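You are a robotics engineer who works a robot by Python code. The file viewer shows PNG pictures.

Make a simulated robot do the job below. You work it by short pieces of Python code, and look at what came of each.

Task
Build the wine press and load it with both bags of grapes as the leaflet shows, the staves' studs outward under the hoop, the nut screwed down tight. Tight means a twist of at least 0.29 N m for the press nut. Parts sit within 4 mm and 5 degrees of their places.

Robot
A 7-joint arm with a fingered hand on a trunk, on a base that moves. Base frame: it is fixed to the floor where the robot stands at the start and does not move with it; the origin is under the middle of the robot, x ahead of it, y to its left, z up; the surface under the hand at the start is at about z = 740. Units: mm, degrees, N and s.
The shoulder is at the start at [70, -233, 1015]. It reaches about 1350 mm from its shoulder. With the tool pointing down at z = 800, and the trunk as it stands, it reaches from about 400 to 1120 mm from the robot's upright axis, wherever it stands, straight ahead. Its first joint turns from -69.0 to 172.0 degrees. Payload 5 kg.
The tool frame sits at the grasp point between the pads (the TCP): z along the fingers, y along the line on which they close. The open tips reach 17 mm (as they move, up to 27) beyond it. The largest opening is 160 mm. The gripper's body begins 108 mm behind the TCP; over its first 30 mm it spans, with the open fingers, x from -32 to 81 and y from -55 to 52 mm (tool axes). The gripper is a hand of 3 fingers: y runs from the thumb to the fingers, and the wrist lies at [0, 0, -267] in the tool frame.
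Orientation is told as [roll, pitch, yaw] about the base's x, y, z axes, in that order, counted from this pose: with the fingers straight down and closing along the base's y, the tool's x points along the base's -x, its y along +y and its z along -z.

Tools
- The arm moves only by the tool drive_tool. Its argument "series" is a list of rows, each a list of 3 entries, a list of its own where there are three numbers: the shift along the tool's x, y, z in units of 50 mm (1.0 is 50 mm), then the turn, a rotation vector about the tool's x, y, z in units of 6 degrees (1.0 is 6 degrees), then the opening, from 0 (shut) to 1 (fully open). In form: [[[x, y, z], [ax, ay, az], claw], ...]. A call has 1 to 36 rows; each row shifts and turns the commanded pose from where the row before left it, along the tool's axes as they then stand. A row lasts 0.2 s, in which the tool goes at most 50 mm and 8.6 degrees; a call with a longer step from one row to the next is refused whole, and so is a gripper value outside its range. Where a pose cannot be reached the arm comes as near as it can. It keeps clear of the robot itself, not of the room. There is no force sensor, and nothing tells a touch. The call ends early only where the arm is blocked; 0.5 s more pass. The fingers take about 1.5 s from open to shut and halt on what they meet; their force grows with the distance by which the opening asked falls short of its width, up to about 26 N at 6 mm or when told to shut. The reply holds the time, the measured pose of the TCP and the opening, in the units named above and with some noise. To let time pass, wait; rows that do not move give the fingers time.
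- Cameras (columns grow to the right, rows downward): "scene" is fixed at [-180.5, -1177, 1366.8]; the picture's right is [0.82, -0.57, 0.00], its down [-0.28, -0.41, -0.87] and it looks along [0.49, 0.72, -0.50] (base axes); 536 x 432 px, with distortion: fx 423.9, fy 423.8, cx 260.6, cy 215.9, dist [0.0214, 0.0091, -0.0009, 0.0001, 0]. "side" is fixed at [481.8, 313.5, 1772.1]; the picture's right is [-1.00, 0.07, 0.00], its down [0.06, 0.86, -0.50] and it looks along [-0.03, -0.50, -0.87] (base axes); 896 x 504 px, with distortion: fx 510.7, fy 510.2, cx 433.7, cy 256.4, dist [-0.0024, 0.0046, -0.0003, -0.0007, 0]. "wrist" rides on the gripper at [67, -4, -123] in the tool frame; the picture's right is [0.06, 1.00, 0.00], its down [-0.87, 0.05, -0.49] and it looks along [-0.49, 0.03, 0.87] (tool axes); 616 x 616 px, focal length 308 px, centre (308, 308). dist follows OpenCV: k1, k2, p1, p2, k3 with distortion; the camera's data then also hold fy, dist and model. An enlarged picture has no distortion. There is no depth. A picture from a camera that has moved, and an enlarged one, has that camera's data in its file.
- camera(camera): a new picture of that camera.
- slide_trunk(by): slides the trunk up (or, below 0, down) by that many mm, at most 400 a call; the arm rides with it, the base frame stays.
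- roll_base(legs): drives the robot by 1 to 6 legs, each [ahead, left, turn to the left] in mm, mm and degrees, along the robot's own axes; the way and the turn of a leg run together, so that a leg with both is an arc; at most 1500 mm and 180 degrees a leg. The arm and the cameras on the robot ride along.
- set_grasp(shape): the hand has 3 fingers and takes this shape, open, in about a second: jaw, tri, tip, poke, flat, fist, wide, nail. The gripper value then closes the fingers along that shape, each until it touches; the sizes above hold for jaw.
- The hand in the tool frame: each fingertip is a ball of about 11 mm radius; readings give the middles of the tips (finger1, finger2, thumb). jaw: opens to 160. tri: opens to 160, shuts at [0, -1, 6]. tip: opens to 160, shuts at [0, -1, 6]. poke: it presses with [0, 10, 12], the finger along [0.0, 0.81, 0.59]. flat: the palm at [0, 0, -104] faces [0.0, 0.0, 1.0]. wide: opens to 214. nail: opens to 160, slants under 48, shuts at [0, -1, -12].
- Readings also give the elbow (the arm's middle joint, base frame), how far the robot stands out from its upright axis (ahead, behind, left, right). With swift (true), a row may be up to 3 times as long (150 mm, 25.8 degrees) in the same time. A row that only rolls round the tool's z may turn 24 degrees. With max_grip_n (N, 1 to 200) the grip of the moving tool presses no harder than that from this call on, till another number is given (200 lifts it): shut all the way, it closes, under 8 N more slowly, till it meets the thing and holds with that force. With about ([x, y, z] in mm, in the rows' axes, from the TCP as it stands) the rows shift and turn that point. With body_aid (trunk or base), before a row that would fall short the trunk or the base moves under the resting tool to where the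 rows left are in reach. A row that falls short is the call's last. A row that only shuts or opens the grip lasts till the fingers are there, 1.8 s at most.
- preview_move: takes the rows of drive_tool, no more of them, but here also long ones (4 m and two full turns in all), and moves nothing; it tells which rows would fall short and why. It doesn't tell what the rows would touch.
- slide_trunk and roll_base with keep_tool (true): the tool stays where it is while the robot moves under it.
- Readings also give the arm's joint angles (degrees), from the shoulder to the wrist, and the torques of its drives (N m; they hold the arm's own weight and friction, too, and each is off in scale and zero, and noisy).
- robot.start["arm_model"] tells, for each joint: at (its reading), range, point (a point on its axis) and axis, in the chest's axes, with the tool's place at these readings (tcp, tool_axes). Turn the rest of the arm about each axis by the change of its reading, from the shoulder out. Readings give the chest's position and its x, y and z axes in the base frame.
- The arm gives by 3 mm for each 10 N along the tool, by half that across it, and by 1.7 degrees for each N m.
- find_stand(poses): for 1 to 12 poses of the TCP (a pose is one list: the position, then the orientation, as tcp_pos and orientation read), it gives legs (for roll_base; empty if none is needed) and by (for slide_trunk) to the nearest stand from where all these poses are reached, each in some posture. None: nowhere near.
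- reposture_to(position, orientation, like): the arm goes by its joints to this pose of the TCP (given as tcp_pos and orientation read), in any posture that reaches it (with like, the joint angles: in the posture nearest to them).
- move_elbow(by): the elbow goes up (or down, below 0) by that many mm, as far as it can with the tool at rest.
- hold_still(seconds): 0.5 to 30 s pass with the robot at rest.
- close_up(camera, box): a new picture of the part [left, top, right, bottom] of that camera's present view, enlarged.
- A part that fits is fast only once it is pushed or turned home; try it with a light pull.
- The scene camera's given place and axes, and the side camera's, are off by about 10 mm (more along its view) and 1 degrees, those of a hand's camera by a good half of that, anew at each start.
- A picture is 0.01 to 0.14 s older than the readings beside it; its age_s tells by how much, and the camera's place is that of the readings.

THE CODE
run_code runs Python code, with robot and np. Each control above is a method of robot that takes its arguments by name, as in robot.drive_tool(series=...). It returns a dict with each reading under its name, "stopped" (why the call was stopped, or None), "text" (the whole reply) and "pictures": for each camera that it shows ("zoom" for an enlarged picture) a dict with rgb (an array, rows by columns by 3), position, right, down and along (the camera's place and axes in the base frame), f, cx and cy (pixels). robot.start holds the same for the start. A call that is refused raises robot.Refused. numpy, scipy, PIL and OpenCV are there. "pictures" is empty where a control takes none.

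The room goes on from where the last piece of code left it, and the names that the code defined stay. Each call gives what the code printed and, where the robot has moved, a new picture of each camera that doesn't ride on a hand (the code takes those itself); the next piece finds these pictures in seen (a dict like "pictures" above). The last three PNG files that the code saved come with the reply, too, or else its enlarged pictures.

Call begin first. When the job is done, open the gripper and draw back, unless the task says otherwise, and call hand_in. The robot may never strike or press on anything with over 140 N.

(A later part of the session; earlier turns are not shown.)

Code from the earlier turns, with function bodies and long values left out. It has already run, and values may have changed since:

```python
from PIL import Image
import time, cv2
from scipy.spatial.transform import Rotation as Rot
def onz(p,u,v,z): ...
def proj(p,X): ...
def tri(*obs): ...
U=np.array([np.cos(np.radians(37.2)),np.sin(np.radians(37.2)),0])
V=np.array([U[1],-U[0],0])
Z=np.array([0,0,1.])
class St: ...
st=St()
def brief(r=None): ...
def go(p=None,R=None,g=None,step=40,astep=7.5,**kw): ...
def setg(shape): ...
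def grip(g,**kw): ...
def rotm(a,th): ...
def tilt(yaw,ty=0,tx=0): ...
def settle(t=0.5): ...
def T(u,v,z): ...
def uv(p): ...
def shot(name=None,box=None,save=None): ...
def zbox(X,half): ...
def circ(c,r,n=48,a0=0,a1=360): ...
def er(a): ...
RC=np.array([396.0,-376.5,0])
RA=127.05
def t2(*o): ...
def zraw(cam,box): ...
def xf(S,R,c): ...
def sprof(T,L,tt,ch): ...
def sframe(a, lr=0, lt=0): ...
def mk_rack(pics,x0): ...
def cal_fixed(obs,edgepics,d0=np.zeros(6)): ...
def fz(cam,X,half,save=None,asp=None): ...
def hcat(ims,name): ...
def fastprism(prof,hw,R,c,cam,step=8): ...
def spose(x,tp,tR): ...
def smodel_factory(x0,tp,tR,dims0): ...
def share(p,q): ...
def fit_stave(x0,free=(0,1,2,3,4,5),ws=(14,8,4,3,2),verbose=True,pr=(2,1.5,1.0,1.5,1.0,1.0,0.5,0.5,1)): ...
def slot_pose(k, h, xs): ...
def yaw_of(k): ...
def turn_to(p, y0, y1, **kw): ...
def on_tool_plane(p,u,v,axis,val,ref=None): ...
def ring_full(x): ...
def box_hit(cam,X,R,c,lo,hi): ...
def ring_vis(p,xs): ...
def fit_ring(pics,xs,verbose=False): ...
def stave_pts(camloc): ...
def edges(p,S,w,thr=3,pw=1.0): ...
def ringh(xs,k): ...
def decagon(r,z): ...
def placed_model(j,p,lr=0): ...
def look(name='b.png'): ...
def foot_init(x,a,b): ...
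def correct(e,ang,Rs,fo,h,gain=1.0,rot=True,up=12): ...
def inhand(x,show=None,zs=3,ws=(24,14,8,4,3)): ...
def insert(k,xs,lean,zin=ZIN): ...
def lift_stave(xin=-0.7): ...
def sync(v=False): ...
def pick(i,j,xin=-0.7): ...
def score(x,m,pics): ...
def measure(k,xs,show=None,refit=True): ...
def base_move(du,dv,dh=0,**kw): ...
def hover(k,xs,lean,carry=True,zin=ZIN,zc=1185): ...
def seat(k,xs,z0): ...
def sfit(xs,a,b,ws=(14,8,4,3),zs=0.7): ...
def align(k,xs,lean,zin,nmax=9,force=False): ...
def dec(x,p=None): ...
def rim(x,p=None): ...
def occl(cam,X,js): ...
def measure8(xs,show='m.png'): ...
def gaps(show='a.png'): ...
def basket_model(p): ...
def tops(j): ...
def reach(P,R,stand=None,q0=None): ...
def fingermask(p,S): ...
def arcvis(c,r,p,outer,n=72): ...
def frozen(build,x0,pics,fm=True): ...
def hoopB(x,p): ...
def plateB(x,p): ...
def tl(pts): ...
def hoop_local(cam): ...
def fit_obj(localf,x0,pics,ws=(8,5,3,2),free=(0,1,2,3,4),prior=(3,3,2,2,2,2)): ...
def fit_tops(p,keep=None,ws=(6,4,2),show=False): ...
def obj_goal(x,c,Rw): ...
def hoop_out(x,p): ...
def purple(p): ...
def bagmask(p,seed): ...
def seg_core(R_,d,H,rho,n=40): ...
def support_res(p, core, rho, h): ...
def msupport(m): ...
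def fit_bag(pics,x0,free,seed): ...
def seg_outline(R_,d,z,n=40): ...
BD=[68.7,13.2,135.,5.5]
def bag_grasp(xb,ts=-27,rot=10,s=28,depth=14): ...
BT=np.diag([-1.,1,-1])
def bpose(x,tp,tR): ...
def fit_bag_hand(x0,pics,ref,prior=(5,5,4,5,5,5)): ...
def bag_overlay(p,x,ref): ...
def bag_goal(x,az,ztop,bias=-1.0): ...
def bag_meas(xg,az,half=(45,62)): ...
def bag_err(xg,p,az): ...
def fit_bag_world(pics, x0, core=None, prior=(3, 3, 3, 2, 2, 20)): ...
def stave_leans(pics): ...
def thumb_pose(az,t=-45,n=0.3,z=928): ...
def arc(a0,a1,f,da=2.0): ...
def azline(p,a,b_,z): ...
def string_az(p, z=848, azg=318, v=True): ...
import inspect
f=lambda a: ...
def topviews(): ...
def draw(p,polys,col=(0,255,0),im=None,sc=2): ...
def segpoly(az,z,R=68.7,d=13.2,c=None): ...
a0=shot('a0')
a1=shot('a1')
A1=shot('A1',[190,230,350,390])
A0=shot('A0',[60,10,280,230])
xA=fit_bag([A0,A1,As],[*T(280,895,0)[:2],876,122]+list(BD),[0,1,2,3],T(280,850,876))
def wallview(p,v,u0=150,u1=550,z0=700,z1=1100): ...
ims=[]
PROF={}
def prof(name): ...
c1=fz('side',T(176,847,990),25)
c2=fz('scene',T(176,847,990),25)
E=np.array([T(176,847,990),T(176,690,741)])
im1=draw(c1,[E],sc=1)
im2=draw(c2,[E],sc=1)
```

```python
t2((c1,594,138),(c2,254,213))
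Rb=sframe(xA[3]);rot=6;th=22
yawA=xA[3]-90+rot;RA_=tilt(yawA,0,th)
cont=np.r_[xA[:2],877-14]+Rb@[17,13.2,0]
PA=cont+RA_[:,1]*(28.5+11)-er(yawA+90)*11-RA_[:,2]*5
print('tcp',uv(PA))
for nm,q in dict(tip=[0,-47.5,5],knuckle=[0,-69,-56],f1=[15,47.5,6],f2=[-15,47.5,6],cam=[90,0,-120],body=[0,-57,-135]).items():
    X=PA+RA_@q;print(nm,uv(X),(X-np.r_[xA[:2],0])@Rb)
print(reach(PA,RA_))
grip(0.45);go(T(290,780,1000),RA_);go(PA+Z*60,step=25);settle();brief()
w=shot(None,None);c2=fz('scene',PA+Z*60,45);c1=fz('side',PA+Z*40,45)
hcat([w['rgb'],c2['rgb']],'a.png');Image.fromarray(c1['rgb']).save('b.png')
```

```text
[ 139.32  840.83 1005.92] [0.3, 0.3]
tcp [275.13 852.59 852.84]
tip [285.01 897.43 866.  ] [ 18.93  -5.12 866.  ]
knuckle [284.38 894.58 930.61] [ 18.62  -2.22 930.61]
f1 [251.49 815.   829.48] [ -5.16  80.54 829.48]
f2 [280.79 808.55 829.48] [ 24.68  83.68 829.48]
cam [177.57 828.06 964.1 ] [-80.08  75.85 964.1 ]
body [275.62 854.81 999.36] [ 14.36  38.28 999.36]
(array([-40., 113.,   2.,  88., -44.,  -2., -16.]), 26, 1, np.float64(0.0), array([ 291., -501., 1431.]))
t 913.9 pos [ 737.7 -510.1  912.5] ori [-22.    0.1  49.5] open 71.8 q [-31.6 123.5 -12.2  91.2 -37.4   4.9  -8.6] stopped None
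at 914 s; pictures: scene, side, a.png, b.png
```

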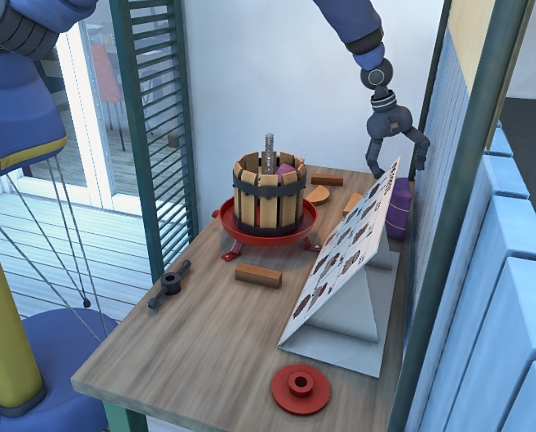

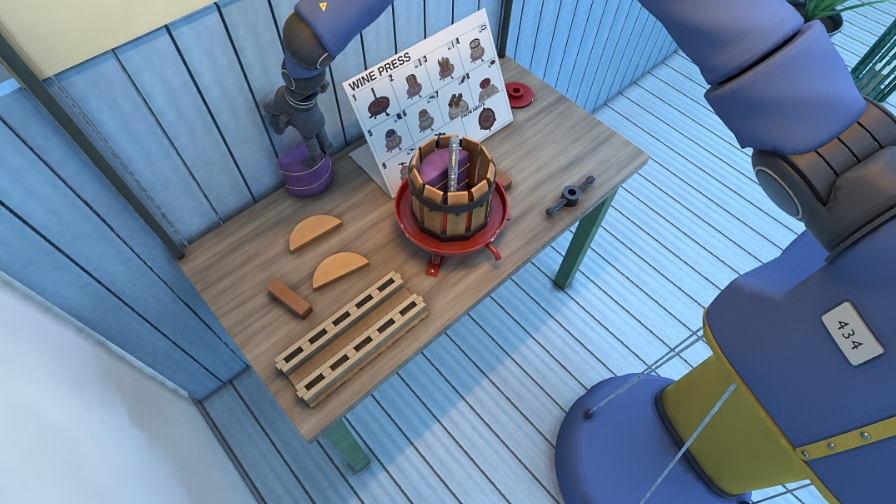

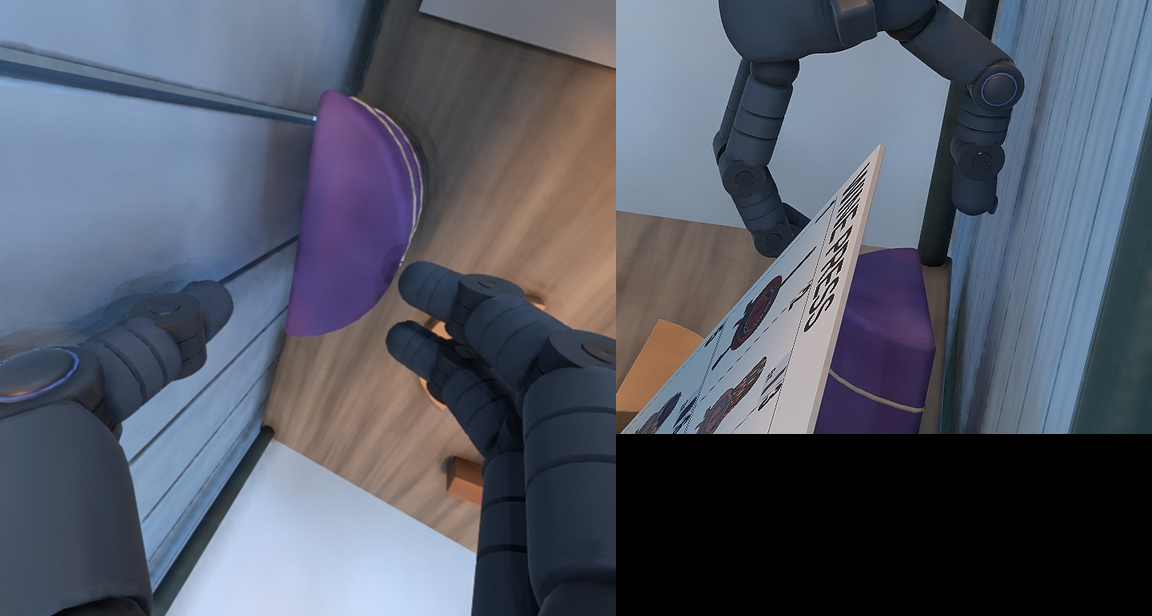

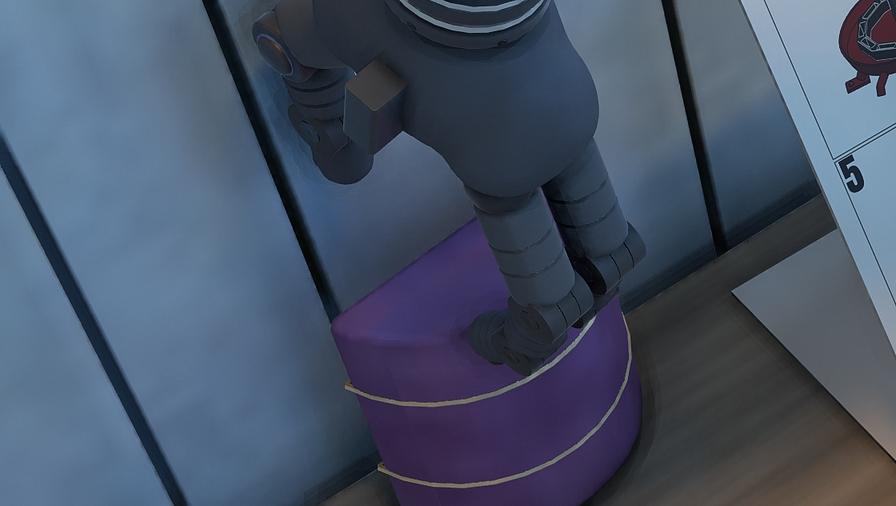

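```python
xA=fit_bag([w,A0,A1],xA,[0,1,2,3],T(270,850,876))
PA2=PA+er(yawA+90)*3.5
sync(True)
go(PA2+Z*60,RA_,g=0.48);go(PA2+Z*25,step=12);settle();brief();print(st.last['joint torques'])
go(PA2,step=10);settle();brief();print(st.last['joint torques'],st.mp-st.p)
w=shot();c2=fz('scene',PA+Z*30,45)
hcat([w['rgb'],c2['rgb']],'a.png')
```

```text
bag [ 752.54 -551.96  876.67  133.31   68.7    13.2   135.      5.5 ] [265.71 894.64 876.67] med 0.26
sync [ 3.22  3.73 -0.75]
t 916.7 pos [ 730.7 -511.2  877.5] ori [-22.    0.1  49.7] open 75.9 q [-34.7 122.1 -11.4  91.  -35.6   2.9  -8.4] stopped None
[31.26, 36.28, 8.86, -9.93, 0.33, -0.78, 0.61]
t 918.3 pos [ 731.9 -513.1  853.3] ori [-21.9   0.1  49.6] open 75.9 q [-37.8 121.3  -9.8  90.2 -34.6   1.8  -8.3] stopped None
[31.18, 34.65, 8.36, -9.96, 0.34, -0.79, 0.52] [-0.06 -2.6   0.46]
at 918 s; pictures: scene, side, a.png
```

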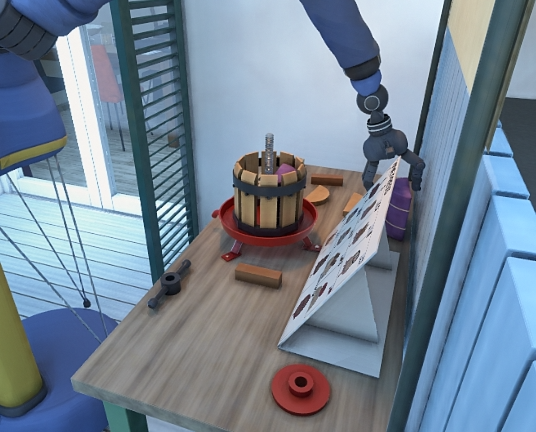

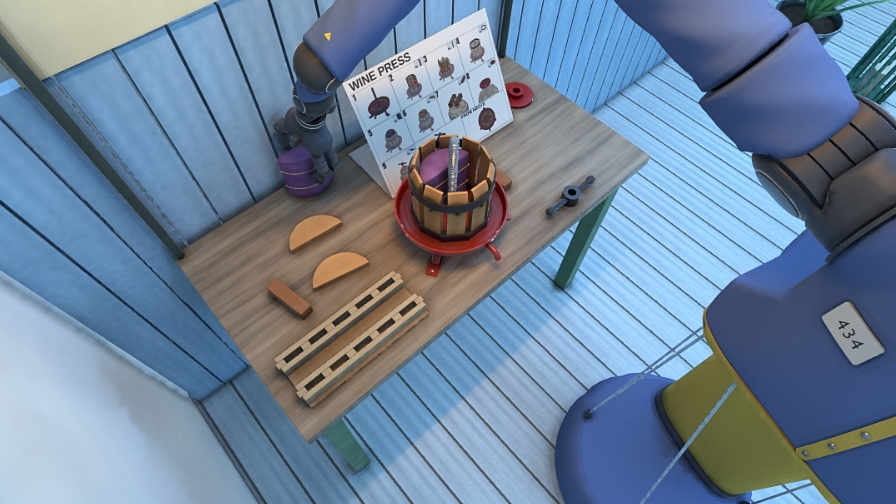

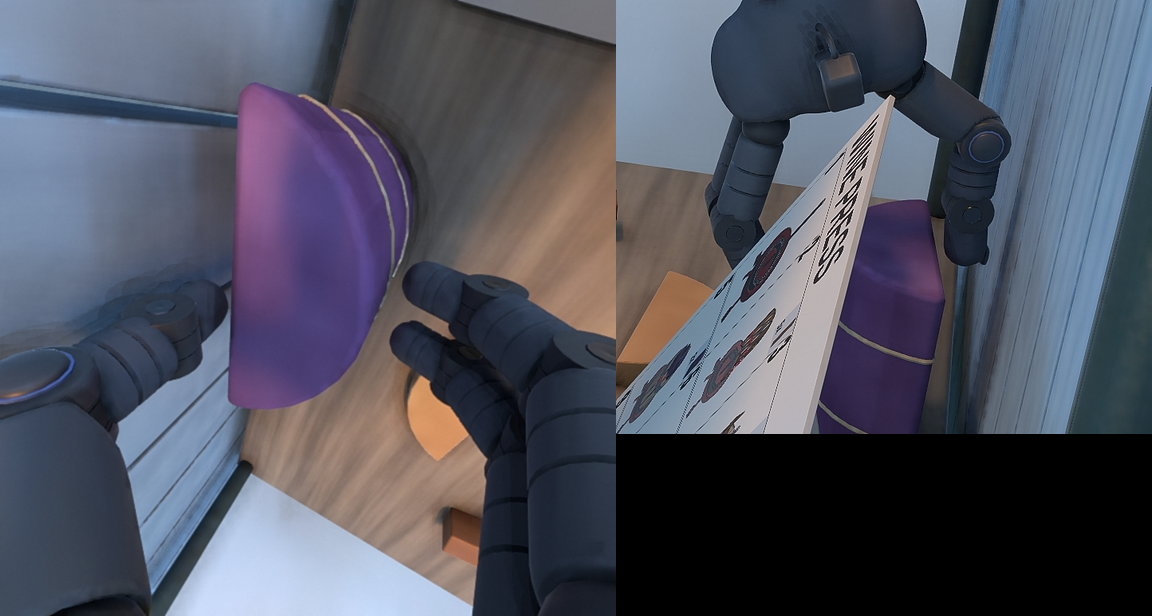

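```python
grip(0.0,max_grip_n=22);settle(0.5);brief();print(st.last['fingertips']);w0=shot()
t0=np.array(st.last['joint torques'])
go(st.p+Z*5,step=5)
Rz=rotm(Z,np.radians(-6));Pn=st.p+22*U-42*V
go(Pn,Rz@st.R,step=12);settle(0.5);w1=shot();print(np.array(st.last['joint torques'])-t0)
go(st.p-Z*5,step=5);settle(0.5);w2=shot();brief()
c2=fz('scene',st.p-Z*10,45)
hcat([w0['rgb'],w2['rgb']],'a.png');Image.fromarray(fz('side',st.p-Z*30,45)['rgb']).save('b.png')
```

```text
t 920.1 pos [ 731.4 -512.4  852.4] ori [-21.8   0.1  49.6] open 53.3 q [-37.9 121.3  -9.8  90.1 -34.6   2.1  -8.3] stopped None
[[15.0, 38.4, 5.8], [-15.4, 31.0, 5.8], [-0.2, -39.2, 3.2]]
[ 6.03 -0.03  1.5  -1.23 -0.21 -0.48 -0.08]
t 924.0 pos [ 723.3 -464.8  856. ] ori [-21.9   0.   43.9] open 51.7 q [-39.6 123.5  -6.   94.  -38.7  -0.3   1.6] stopped None
at 924 s; pictures: scene, side, a.png, b.png
```

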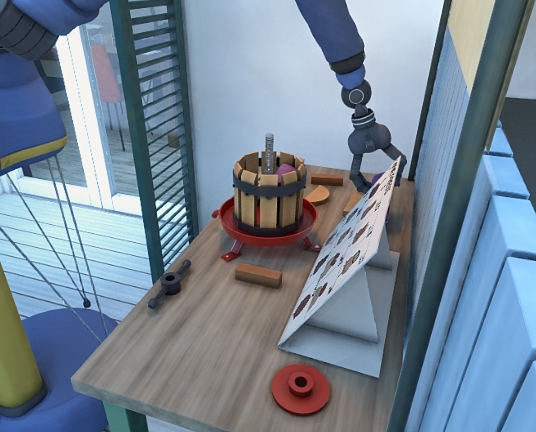

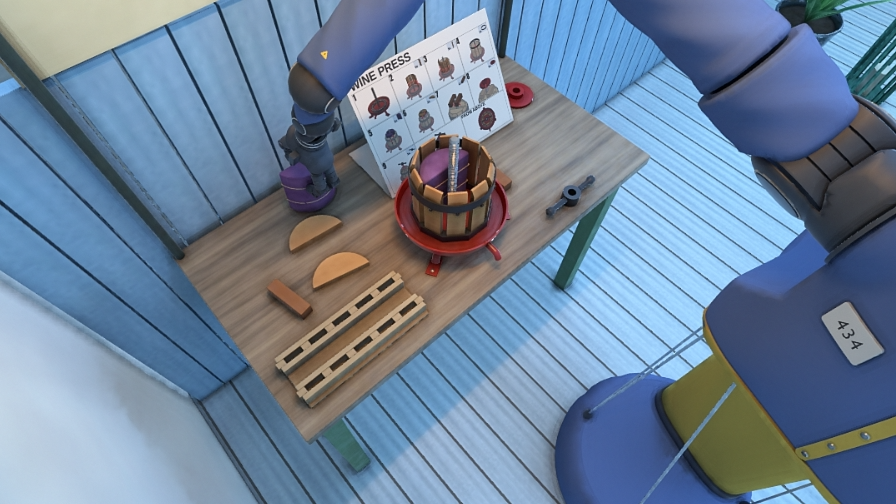

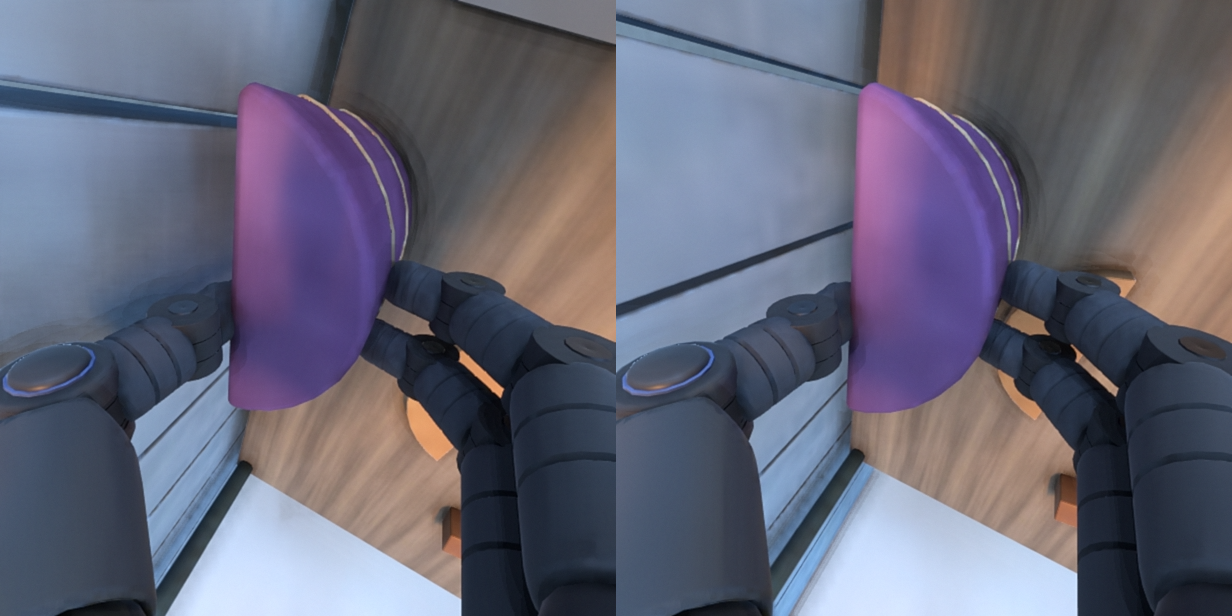

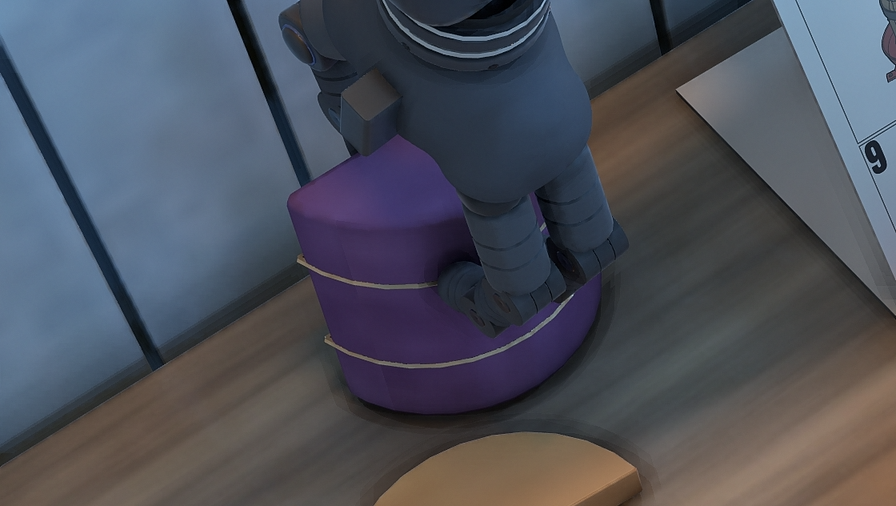

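```python
go(st.p-Z*2,step=2);settle(0.5);brief()
grip(0.5);settle(0.5);go(st.p+Z*75,step=15)
go(T(285,790,1010),tilt(37),g=1.0);st.yaw=37
turn_to(T(285,800,1000),37,-53);st.yaw=-53;settle();sync();brief()
w=shot();A1=shot(None,zbox(T(285,812,830),130));As=fz('side',T(285,820,810),45)
xA=fit_bag([A1,As],[*T(285,853,0)[:2],876.5,127]+list(BD),[0,1,2,3],T(285,815,876))
hcat([w['rgb'],A1['rgb']],'a.png')
```

```text
t 925.0 pos [ 723.8 -465.3  855. ] ori [-21.9   0.1  43.9] open 51.7 q [-40.  123.5  -5.8  93.8 -38.7  -0.2   1.6] stopped None
t 933.1 pos [ 709.9 -466.3 1001.1] ori [  0.1   0.1 -52.5] open 159.9 q [-31.5 116.9   8.1  78.9 -68.1  27.   76.3] stopped None
bag [ 744.92 -507.59  876.01  128.31   68.7    13.2   135.      5.5 ] [286.47 854.69 876.01] med 0.52
at 933 s; pictures: scene, side, a.png
```

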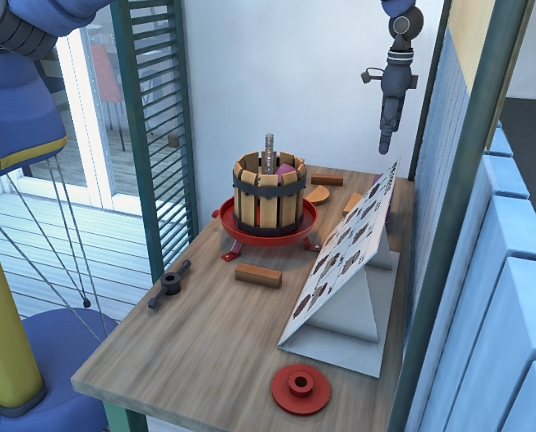

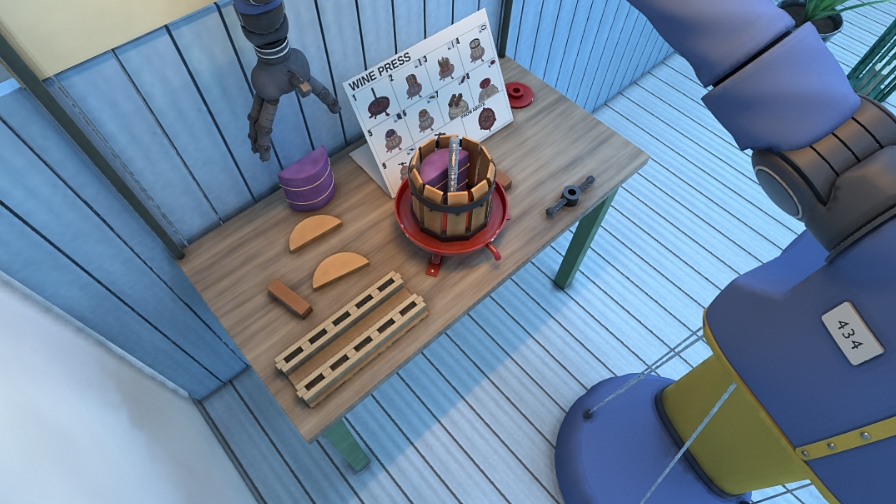

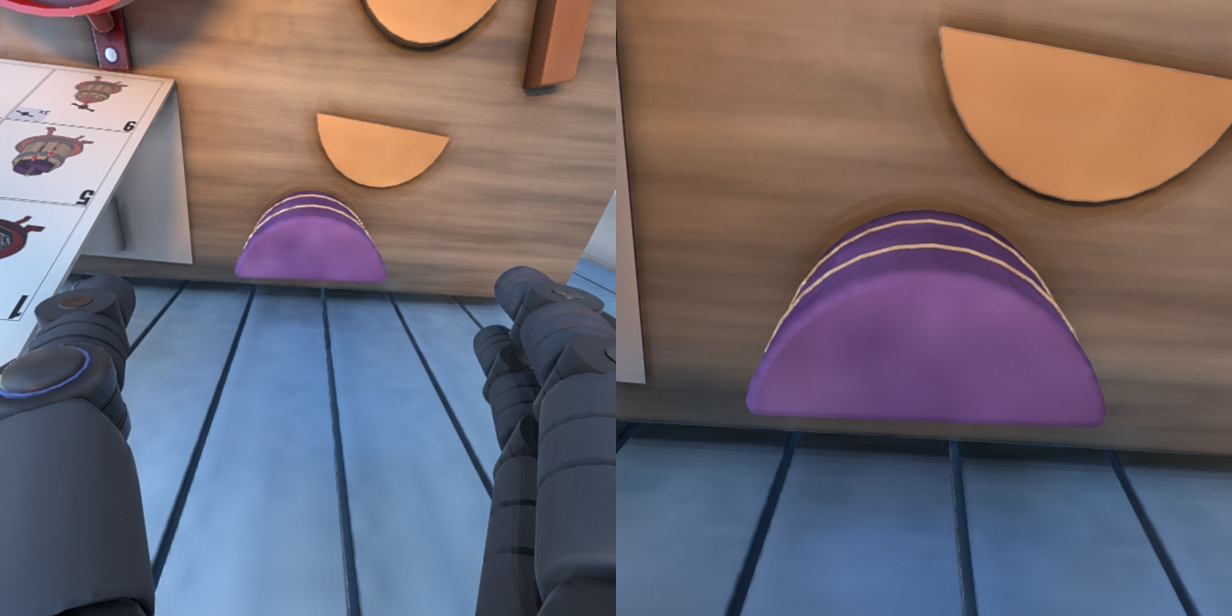

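```python
yawE=xA[3]-180;RE=tilt(yawE);PE=np.r_[xA[:2],876-15+5.5]+er(xA[3])*29
go(PE+Z*45,RE,step=25);settle();sync(True)
w=shot();xA=fit_bag([w,A1,As],xA,[0,1,2,3],T(285,815,876))
yawE=xA[3]-180;RE=tilt(yawE);PE=np.r_[xA[:2],876-15+5.5]+er(xA[3])*29;st.yaw=yawE
go(PE+Z*35,RE);go(PE,step=12);settle();w=shot();print(w['tp']-PE)
grip(0.0,max_grip_n=200);settle(0.5);print(st.last['fingertips'],st.last['opening']);W=[shot()]
go(st.p+Z*7,step=4);settle(0.5);W.append(shot());print(st.last['fingertips'],st.last['t'],W[-1]['tp']-PE)
settle(5);W.append(shot());print(st.last['fingertips'],st.last['t'])
settle(5);W.append(shot());print(st.last['fingertips'],st.last['t'])
go(st.p-Z*6,step=4);settle(0.5)
Image.fromarray(np.vstack([np.hstack([W[0]['rgb'][60:460],W[1]['rgb'][60:460]]),np.hstack([W[2]['rgb'][60:460],W[3]['rgb'][60:460]])])).save('a.png')
```

```text
sync [-0.81  0.03  0.65]
bag [ 744.56 -507.69  876.15  128.24   68.7    13.2   135.      5.5 ] [286.12 854.56 876.15] med 0.6
[ 1.94 -0.74 -1.59]
[[14.8, 62.0, 6.2], [-14.3, 73.1, 5.9], [0.6, -70.8, 4.6]] 114.4
[[14.8, 62.0, 6.2], [-14.3, 73.1, 5.9], [0.6, -70.8, 4.6]] 941.3 [ 0.96 -0.56  5.06]
[[14.8, 62.0, 6.2], [-14.3, 73.1, 5.9], [0.6, -70.8, 4.6]] 946.3
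[[14.8, 62.0, 6.2], [-14.3, 73.1, 5.9], [0.6, -70.8, 4.6]] 951.3
at 952 s; pictures: scene, side, a.png
```

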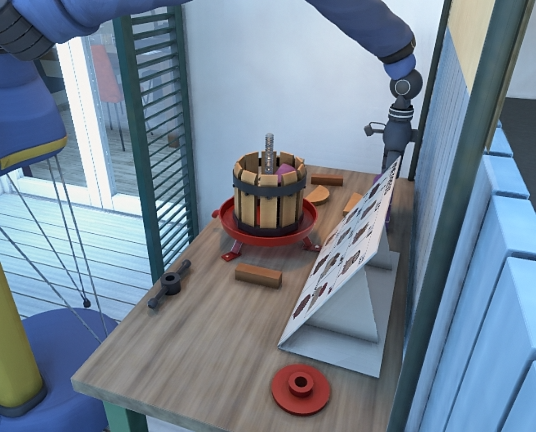

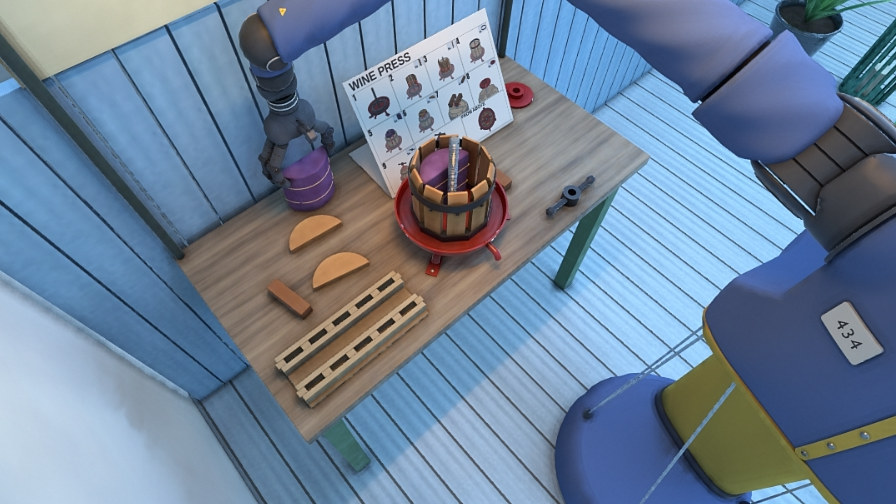

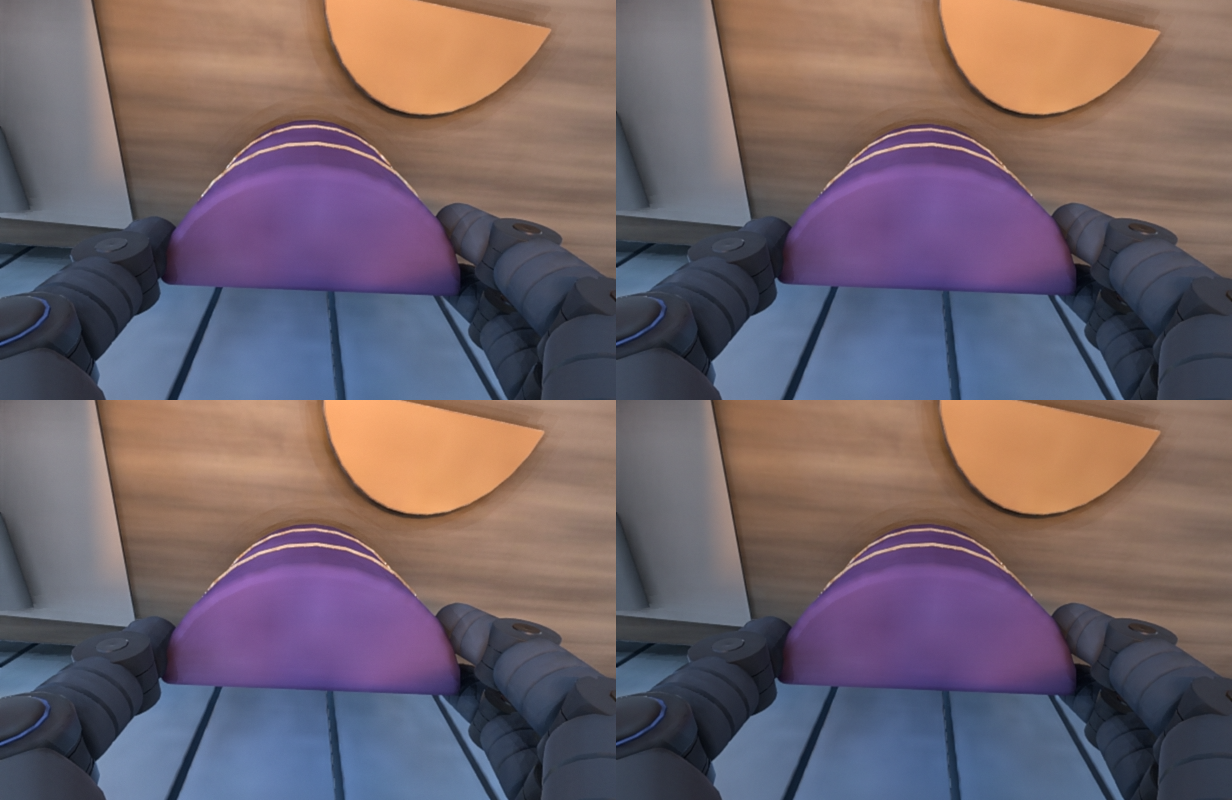

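```python
BT_old=BT.copy();BT=np.array([[0,1,0],[1,0,0],[0,0,-1.]])
w=W[0];Rrel=w['tR'].T@sframe(xA[3]);xg=np.r_[w['tR'].T@(np.r_[xA[:2],876]-w['tp']),np.degrees(Rot.from_matrix(Rrel@BT.T).as_rotvec())];print(xg)
go(st.p+Z*30,step=8);go(T(286,790,1000),step=25)
P0,R0=bag_goal(xg,127.05,1195,bias=0)
go(T(250,560,1185),R0,step=30);go(P0,R0,step=25);settle();sync();brief()
def bag_meas2(xg):
    p=shot(box=[128,140,488,500]);R,c=bpose(xg,p['tp'],p['tR']);cen=c+R@[0,36,-67]
    return p,fz('side',cen,48),fz('scene',cen,62)
pics=bag_meas2(xg);xg,m=fit_bag_hand(xg,pics,pics[0]);print(xg,m);print(bag_err(xg,pics[0],127.05))
hcat([bag_overlay(q,xg,pics[0]) for q in pics],'a.png')
```

```text
[-27.79  -0.67 -11.68  -0.18   0.06  -0.34]
t 961.9 pos [ 378.2 -354.5 1182.7] ori [ -0.2   0.1 -53.4] open 113.4 q [ 24.9 134.1 -24.8 127.8 -68.9  34.1  98.6] stopped None
[-27.83   1.03 -10.76   0.18  -2.37  -0.52] 3.3181584734357656
(array([ -27.63,    6.24, 1193.01]), array([ -31.17,    1.66, 1058.14]), array([ -2.26,   1.03, -26.64]))
at 962 s; pictures: scene, side
```

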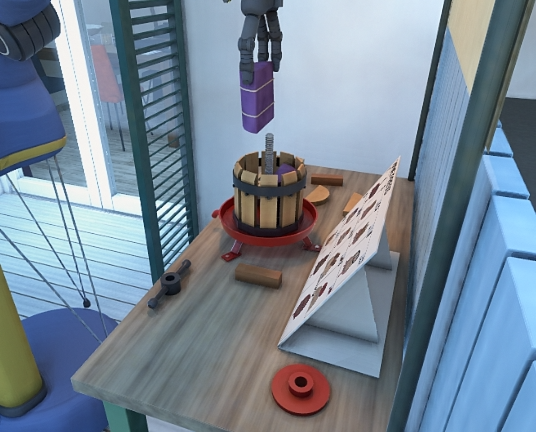

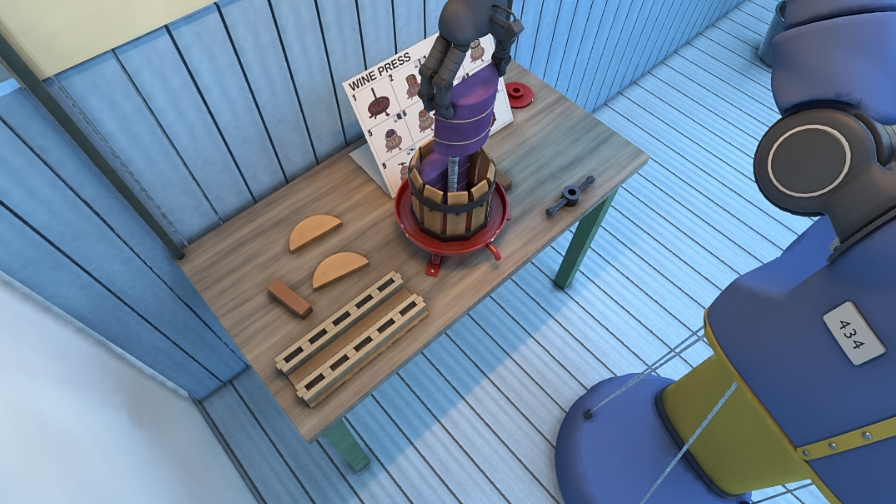

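```python
import types
G=globals();used={}
for k,v in list(G.items()):
    if isinstance(v,types.FunctionType):
        def names(co):
            s=set(co.co_names)
            for c in co.co_consts:
                if isinstance(c,types.CodeType): s|=names(c)
            return s
        for n in names(v.__code__):
            if n in G and not callable(G[n]) and not isinstance(G[n],types.ModuleType): used.setdefault(n,[]).append(k)
print({k:v[:4] for k,v in used.items()})
```

```text
{'robot': ['cu', 'run_rows', 'prev', 'wpic'], 'R0': ['o2R', 'R2o'], 'c_': ['proj', 'rays', 'BA', 'seg'], 'AX': ['fkc'], 'q_at': ['fkc'], 'TCP0': ['fkc'], 'PT': ['fkc'], 'TA0': ['fkc'], 'mR': ['upd', 'setcam'], 'st': ['upd', 'resync', 'brief', 'run_rows'], 'R': ['resync', 'run_rows', 'go', 'prev'], 'p': ['resync', 'run_rows', 'go', 'prev'], 'g': ['run_rows', 'go', 'prev', 'setg'], 'PICS': ['wpic', 'sheet', 'BA'], 'QR': ['ik'], 'Z': ['ik', 'T', 'sframe', 'slot_pose'], 'V': ['T', 'uv', 'base_move', 'wallview'], 'U': ['T', 'uv', 'base_move', 'wallview'], 'par': ['fnd'], 'mt0': ['toolpose', 'BA'], 'mR0': ['toolpose', 'BA'], 'TPR': ['BA'], 'F': ['BA'], 'ki': ['BA'], 'TPp': ['BA'], 'nk': ['BA'], 'mt': ['setcam'], 'dcx': ['shot'], 'dcy': ['shot'], 'CAL': ['shot'], 'x': ['efit', 'cal_fixed', 'fit_bag', 'fit_bag_hand'], 'S0': ['fz'], 'C0': ['fz'], 'FIX': ['fz'], 'STOOL': ['spose', 'slot_pose', 'obj_goal'], 'RA': ['slot_pose', 'ring_vis', 'decagon', 'placed_model'], 'SDIM': ['slot_pose', 'measure', 'stave_pts', 'ringh'], 'RC': ['slot_pose', 'ring_vis', 'decagon', 'placed_model'], 'RZ': ['slot_pose', 'placed_model', 'hover', 'dec'], 'XR': ['ring_vis', 'fit_ring'], 'placed': ['ring_vis', 'insert', 'seat'], 'RING0': ['ring_vis', 'fit_ring'], 'SU': ['pick'], 'YP': ['pick'], 'yaw': ['pick', 'hover', 'topviews'],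 'SV': ['pick'], 'xs': ['hover', 'insert', 'gaps'], 'XS0': ['lift_stave'], 'mask': ['fingermask'], 'tp': ['tl'], 'Rt': ['tl'], 'HD': ['hoop_local'], 'TOPS': ['fit_tops'], 'DIRS': ['support_res', 'msupport'], 'BD': ['bag_grasp', 'fit_bag_hand', 'bag_overlay', 'bag_err'], 'BT': ['bpose', 'bag_goal'], 'BCORE': ['fit_bag_hand', 'fit_bag_world'], 'PROF': ['prof']}
at 962 s; pictures: none, as the robot has not moved
```

```python
R0=np.diag([-1.,1.,-1.])
CONST={k:np.array(G[k]).copy() for k in ('R0','mR','mt','mR0','mt0','U','V','Z','RC','RA','AX','PT','TCP0','TA0','QR','q_at','dcx','dcy')}
def chk():
    for k,v in CONST.items(): assert np.array_equal(np.array(globals()[k]),v),k
sync(True);print(np.degrees(Rot.from_matrix(st.R.T@tilt(-53.4)).as_rotvec()),RC,RA)
xg=np.array([-27.8,0.5,-11,0,-1.5,-0.4])
pics=bag_meas2(xg);xg,m_=fit_bag_hand(xg,pics,pics[0]);print(xg,m_);print(bag_err(xg,pics[0],127.05))
hcat([bag_overlay(q,xg,pics[0]) for q in pics],'held.png')
```

```text
sync [13.87  6.89 -0.06]
[-0.17 -0.05 -0.08] [ 396.  -376.5    0. ] 127.05
[-28.07   1.11 -10.54  -0.23  -2.32  -1.03] 0.2971719879994199
(array([   0.21,    0.54, 1192.68]), array([   0.34,   -4.81, 1057.79]), array([-2.27, -0.04,  0.5 ]))
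at 962 s; pictures: scene, side
```

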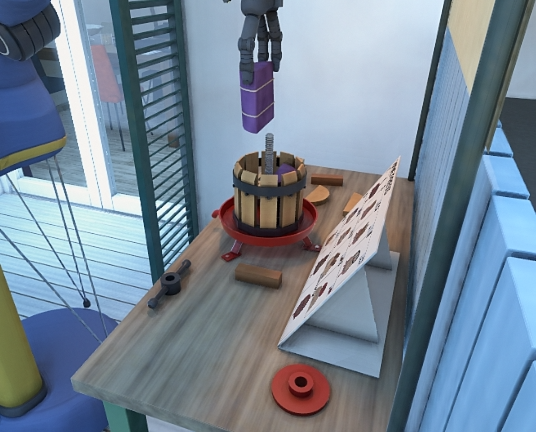

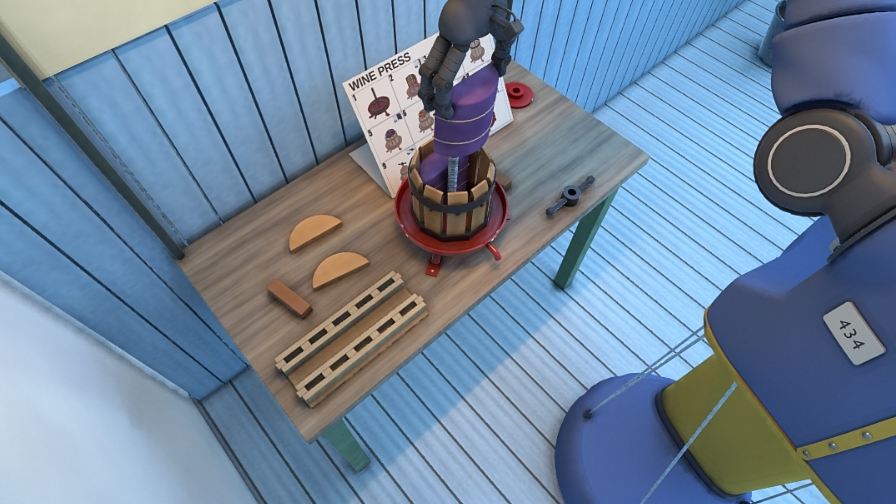

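```python
def show3(ims,name='a.png'):
    hcat([ims[0],ims[2]],name);Image.fromarray(ims[1]).save('b.png')
Pg,Rg=bag_goal(xg,127.05,1190,bias=2.5);go(Pg,Rg,astep=2)
Pg,Rg=bag_goal(xg,127.05,1150,bias=1.5);go(Pg,Rg,step=15)
Pg,Rg=bag_goal(xg,127.05,1115,bias=0);go(Pg,Rg,step=15);settle();brief()
pics=bag_meas2(xg);xg,m_=fit_bag_hand(xg,pics,pics[0]);print(xg,m_);print(bag_err(xg,pics[0],127.05))
show3([bag_overlay(q,xg,pics[0]) for q in pics])
```

```text
t 965.5 pos [ 379.1 -354.5 1107. ] ori [ -0.2   2.3 -54. ] open 113.7 q [ 24.6 128.5 -30.6 129.4 -66.1  27.8 100.6] stopped None
[-27.03   1.14 -10.65   0.53  -3.78  -1.78] 0.4369963815937863
(array([   0.94,    0.45, 1116.35]), array([ -0.64,  -2.96, 981.4 ]), array([-1.44,  0.68,  0.75]))
at 965 s; pictures: scene, side, a.png, b.png
```

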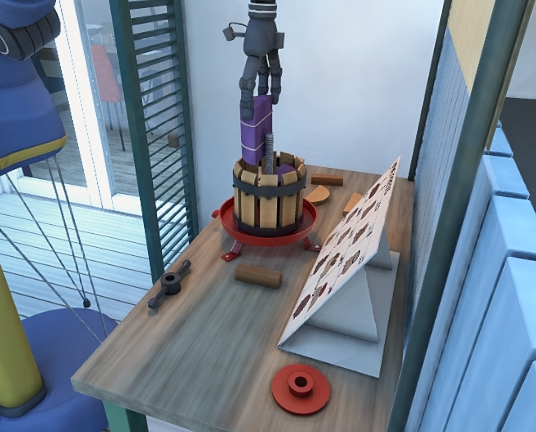

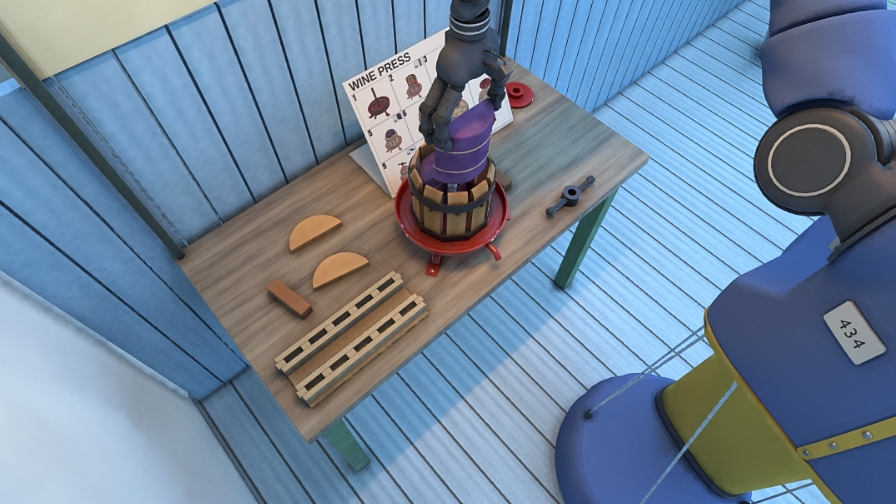

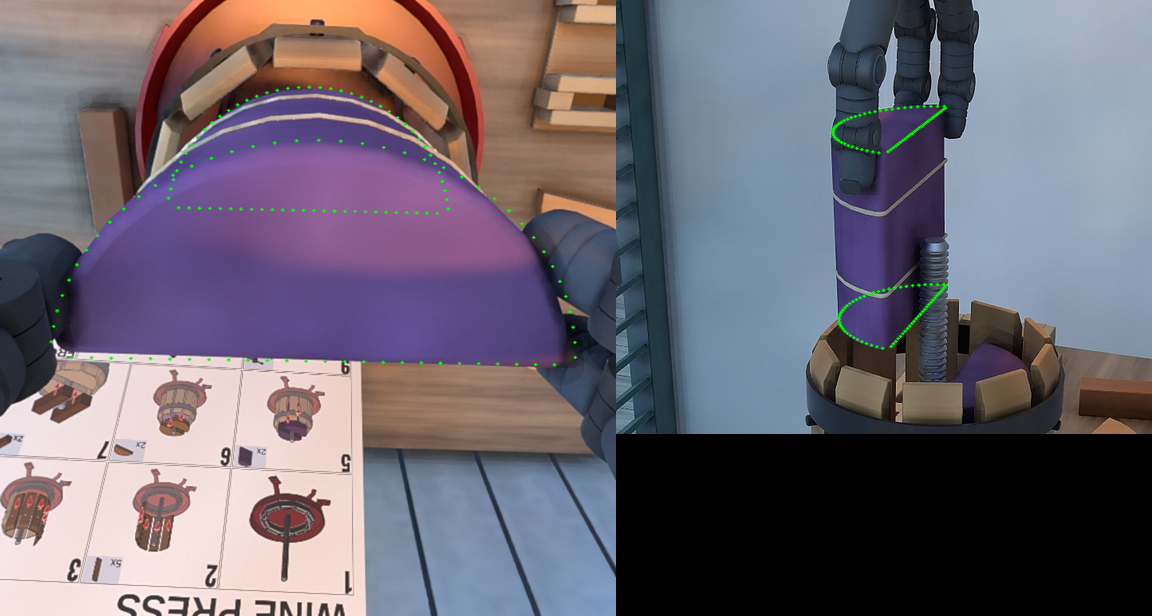

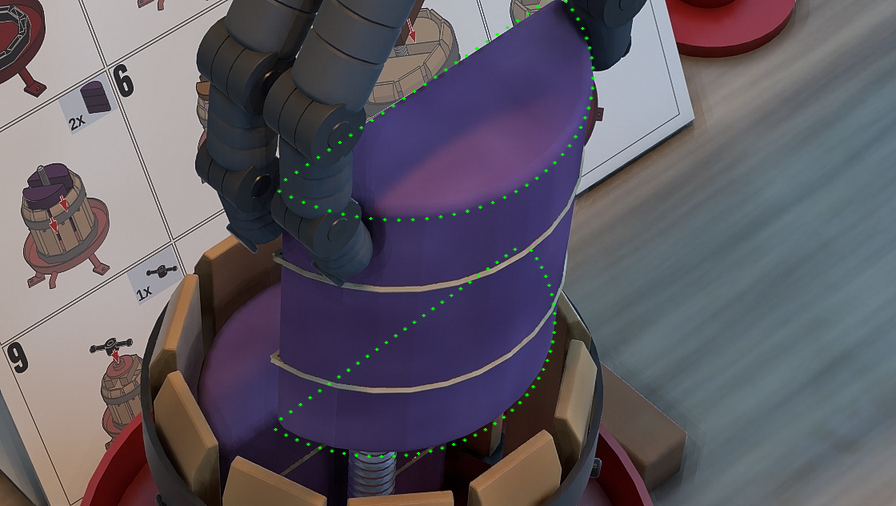

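```python
xg=np.array([-27.7,1.1,-10.6,0,-2.8,-1.3])
for zt in (1085,1040,1012):
    Pg,Rg=bag_goal(xg,127.05,zt,bias=0);go(Pg,Rg,step=12);settle();w=shot();print(zt,w['tp']-Pg,st.last['joint torques'],bag_err(xg,w,127.05))
w=shot(box=[100,100,520,520])
c1=fz('side',RC+Z*975,36);c2=fz('scene',RC+Z*975,42)
show3([bag_overlay(q,xg,w) for q in (w,c1,c2)])
```

```text
1085 [ 1.71 -0.31  0.87] [9.84, 35.96, 14.24, -10.13, 0.38, 0.12, 0.48] (array([   1.21,   -1.24, 1085.98]), array([  1.8 ,  -1.79, 950.99]), array([-0.23, -0.25,  0.16]))
1040 [ 1.97 -0.06  0.1 ] [9.21, 36.2, 14.47, -8.23, 0.35, 0.24, 0.52] (array([   1.61,   -1.2 , 1040.2 ]), array([  2.17,  -1.68, 905.21]), array([-0.2 , -0.24,  0.24]))
1012 [ 1.89 -0.47  0.6 ] [9.97, 37.37, 14.89, -7.46, 0.3, 0.15, 0.56] (array([   1.29,   -1.47, 1012.75]), array([  1.79,  -2.16, 877.75]), array([-0.29, -0.21,  0.2 ]))
at 970 s; pictures: scene, side, a.png, b.png
```

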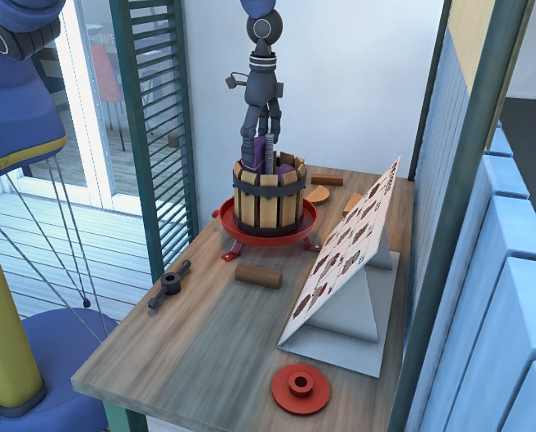

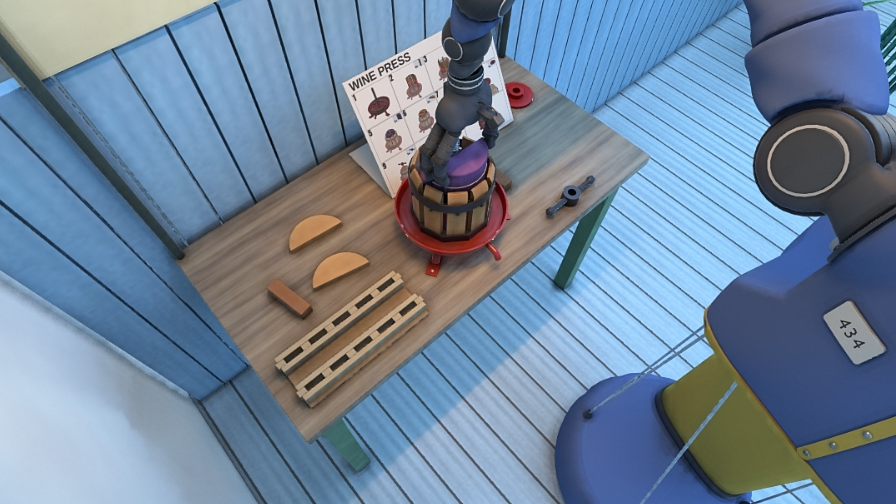

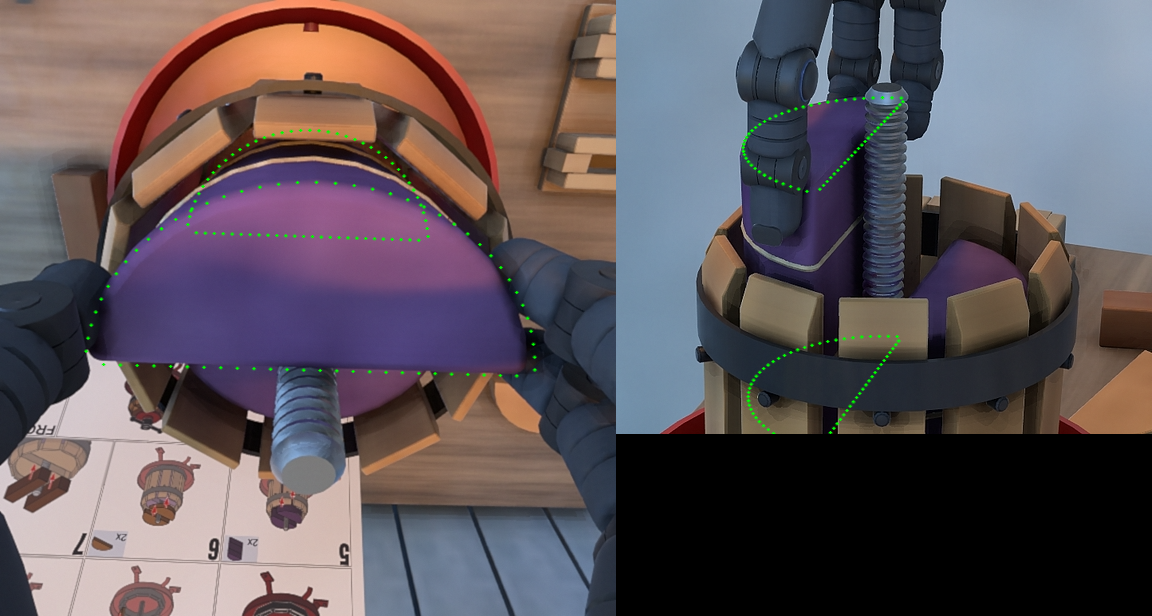

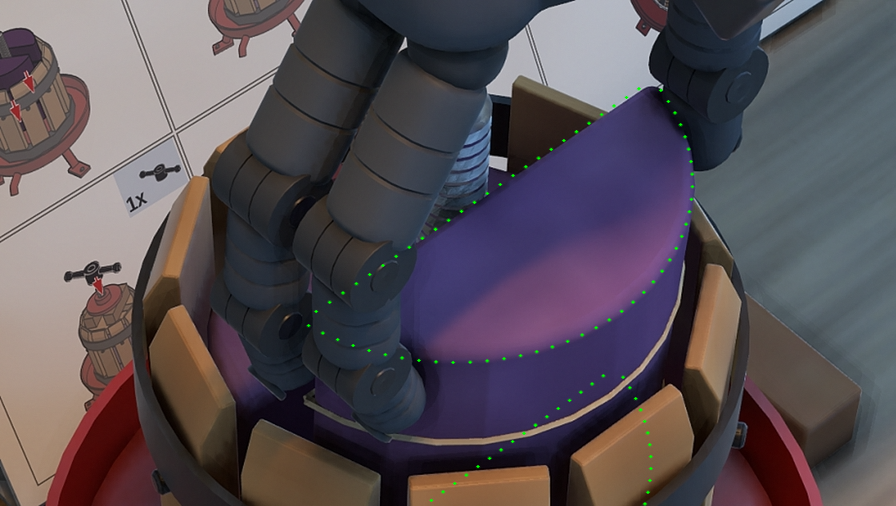

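```python
go(st.p-Z*12-U*1.0-V*0.7,step=6);settle();w=shot();print(w['tp'],bag_err(xg,w,127.05),st.last['joint torques'])
grip(0.0,max_grip_n=16);settle();w1=shot();print(st.last['fingertips'])
grip(1.0,max_grip_n=200);settle(1.0);w2=shot()
go(st.p+Z*60,step=20);go(np.r_[st.p[:2],1130]);settle()
hcat([w1['rgb'],w2['rgb']],'a.png')
def topviews():
    ps=[]
    turn_to(T(88,600,1130),st.yaw,-53);st.yaw=-53;settle();ps.append(shot(None,[158,0,458,300]))
    turn_to(T(150,539,1130),-53,37);st.yaw=37;settle();ps.append(shot(None,[170,0,470,300]))
    return ps
ps=topviews()
hcat([draw(q,[segpoly(307.05,939),segpoly(127.05,939),circ(RC+Z*944.8,93,73,0,365)],sc=1.5) for q in ps],'b.png')
```

```text
[ 379.46 -355.51  991.42] (array([  -0.  ,   -1.43, 1000.8 ]), array([  0.43,  -2.14, 865.8 ]), array([-0.3 , -0.18,  0.23])) [10.82, 37.35, 14.38, -7.01, 0.28, 0.09, 0.47]
[[14.7, 61.3, 7.0], [-15.3, 72.3, 6.8], [-0.5, -72.3, 3.7]]
at 984 s; pictures: scene, side, a.png, b.png
```

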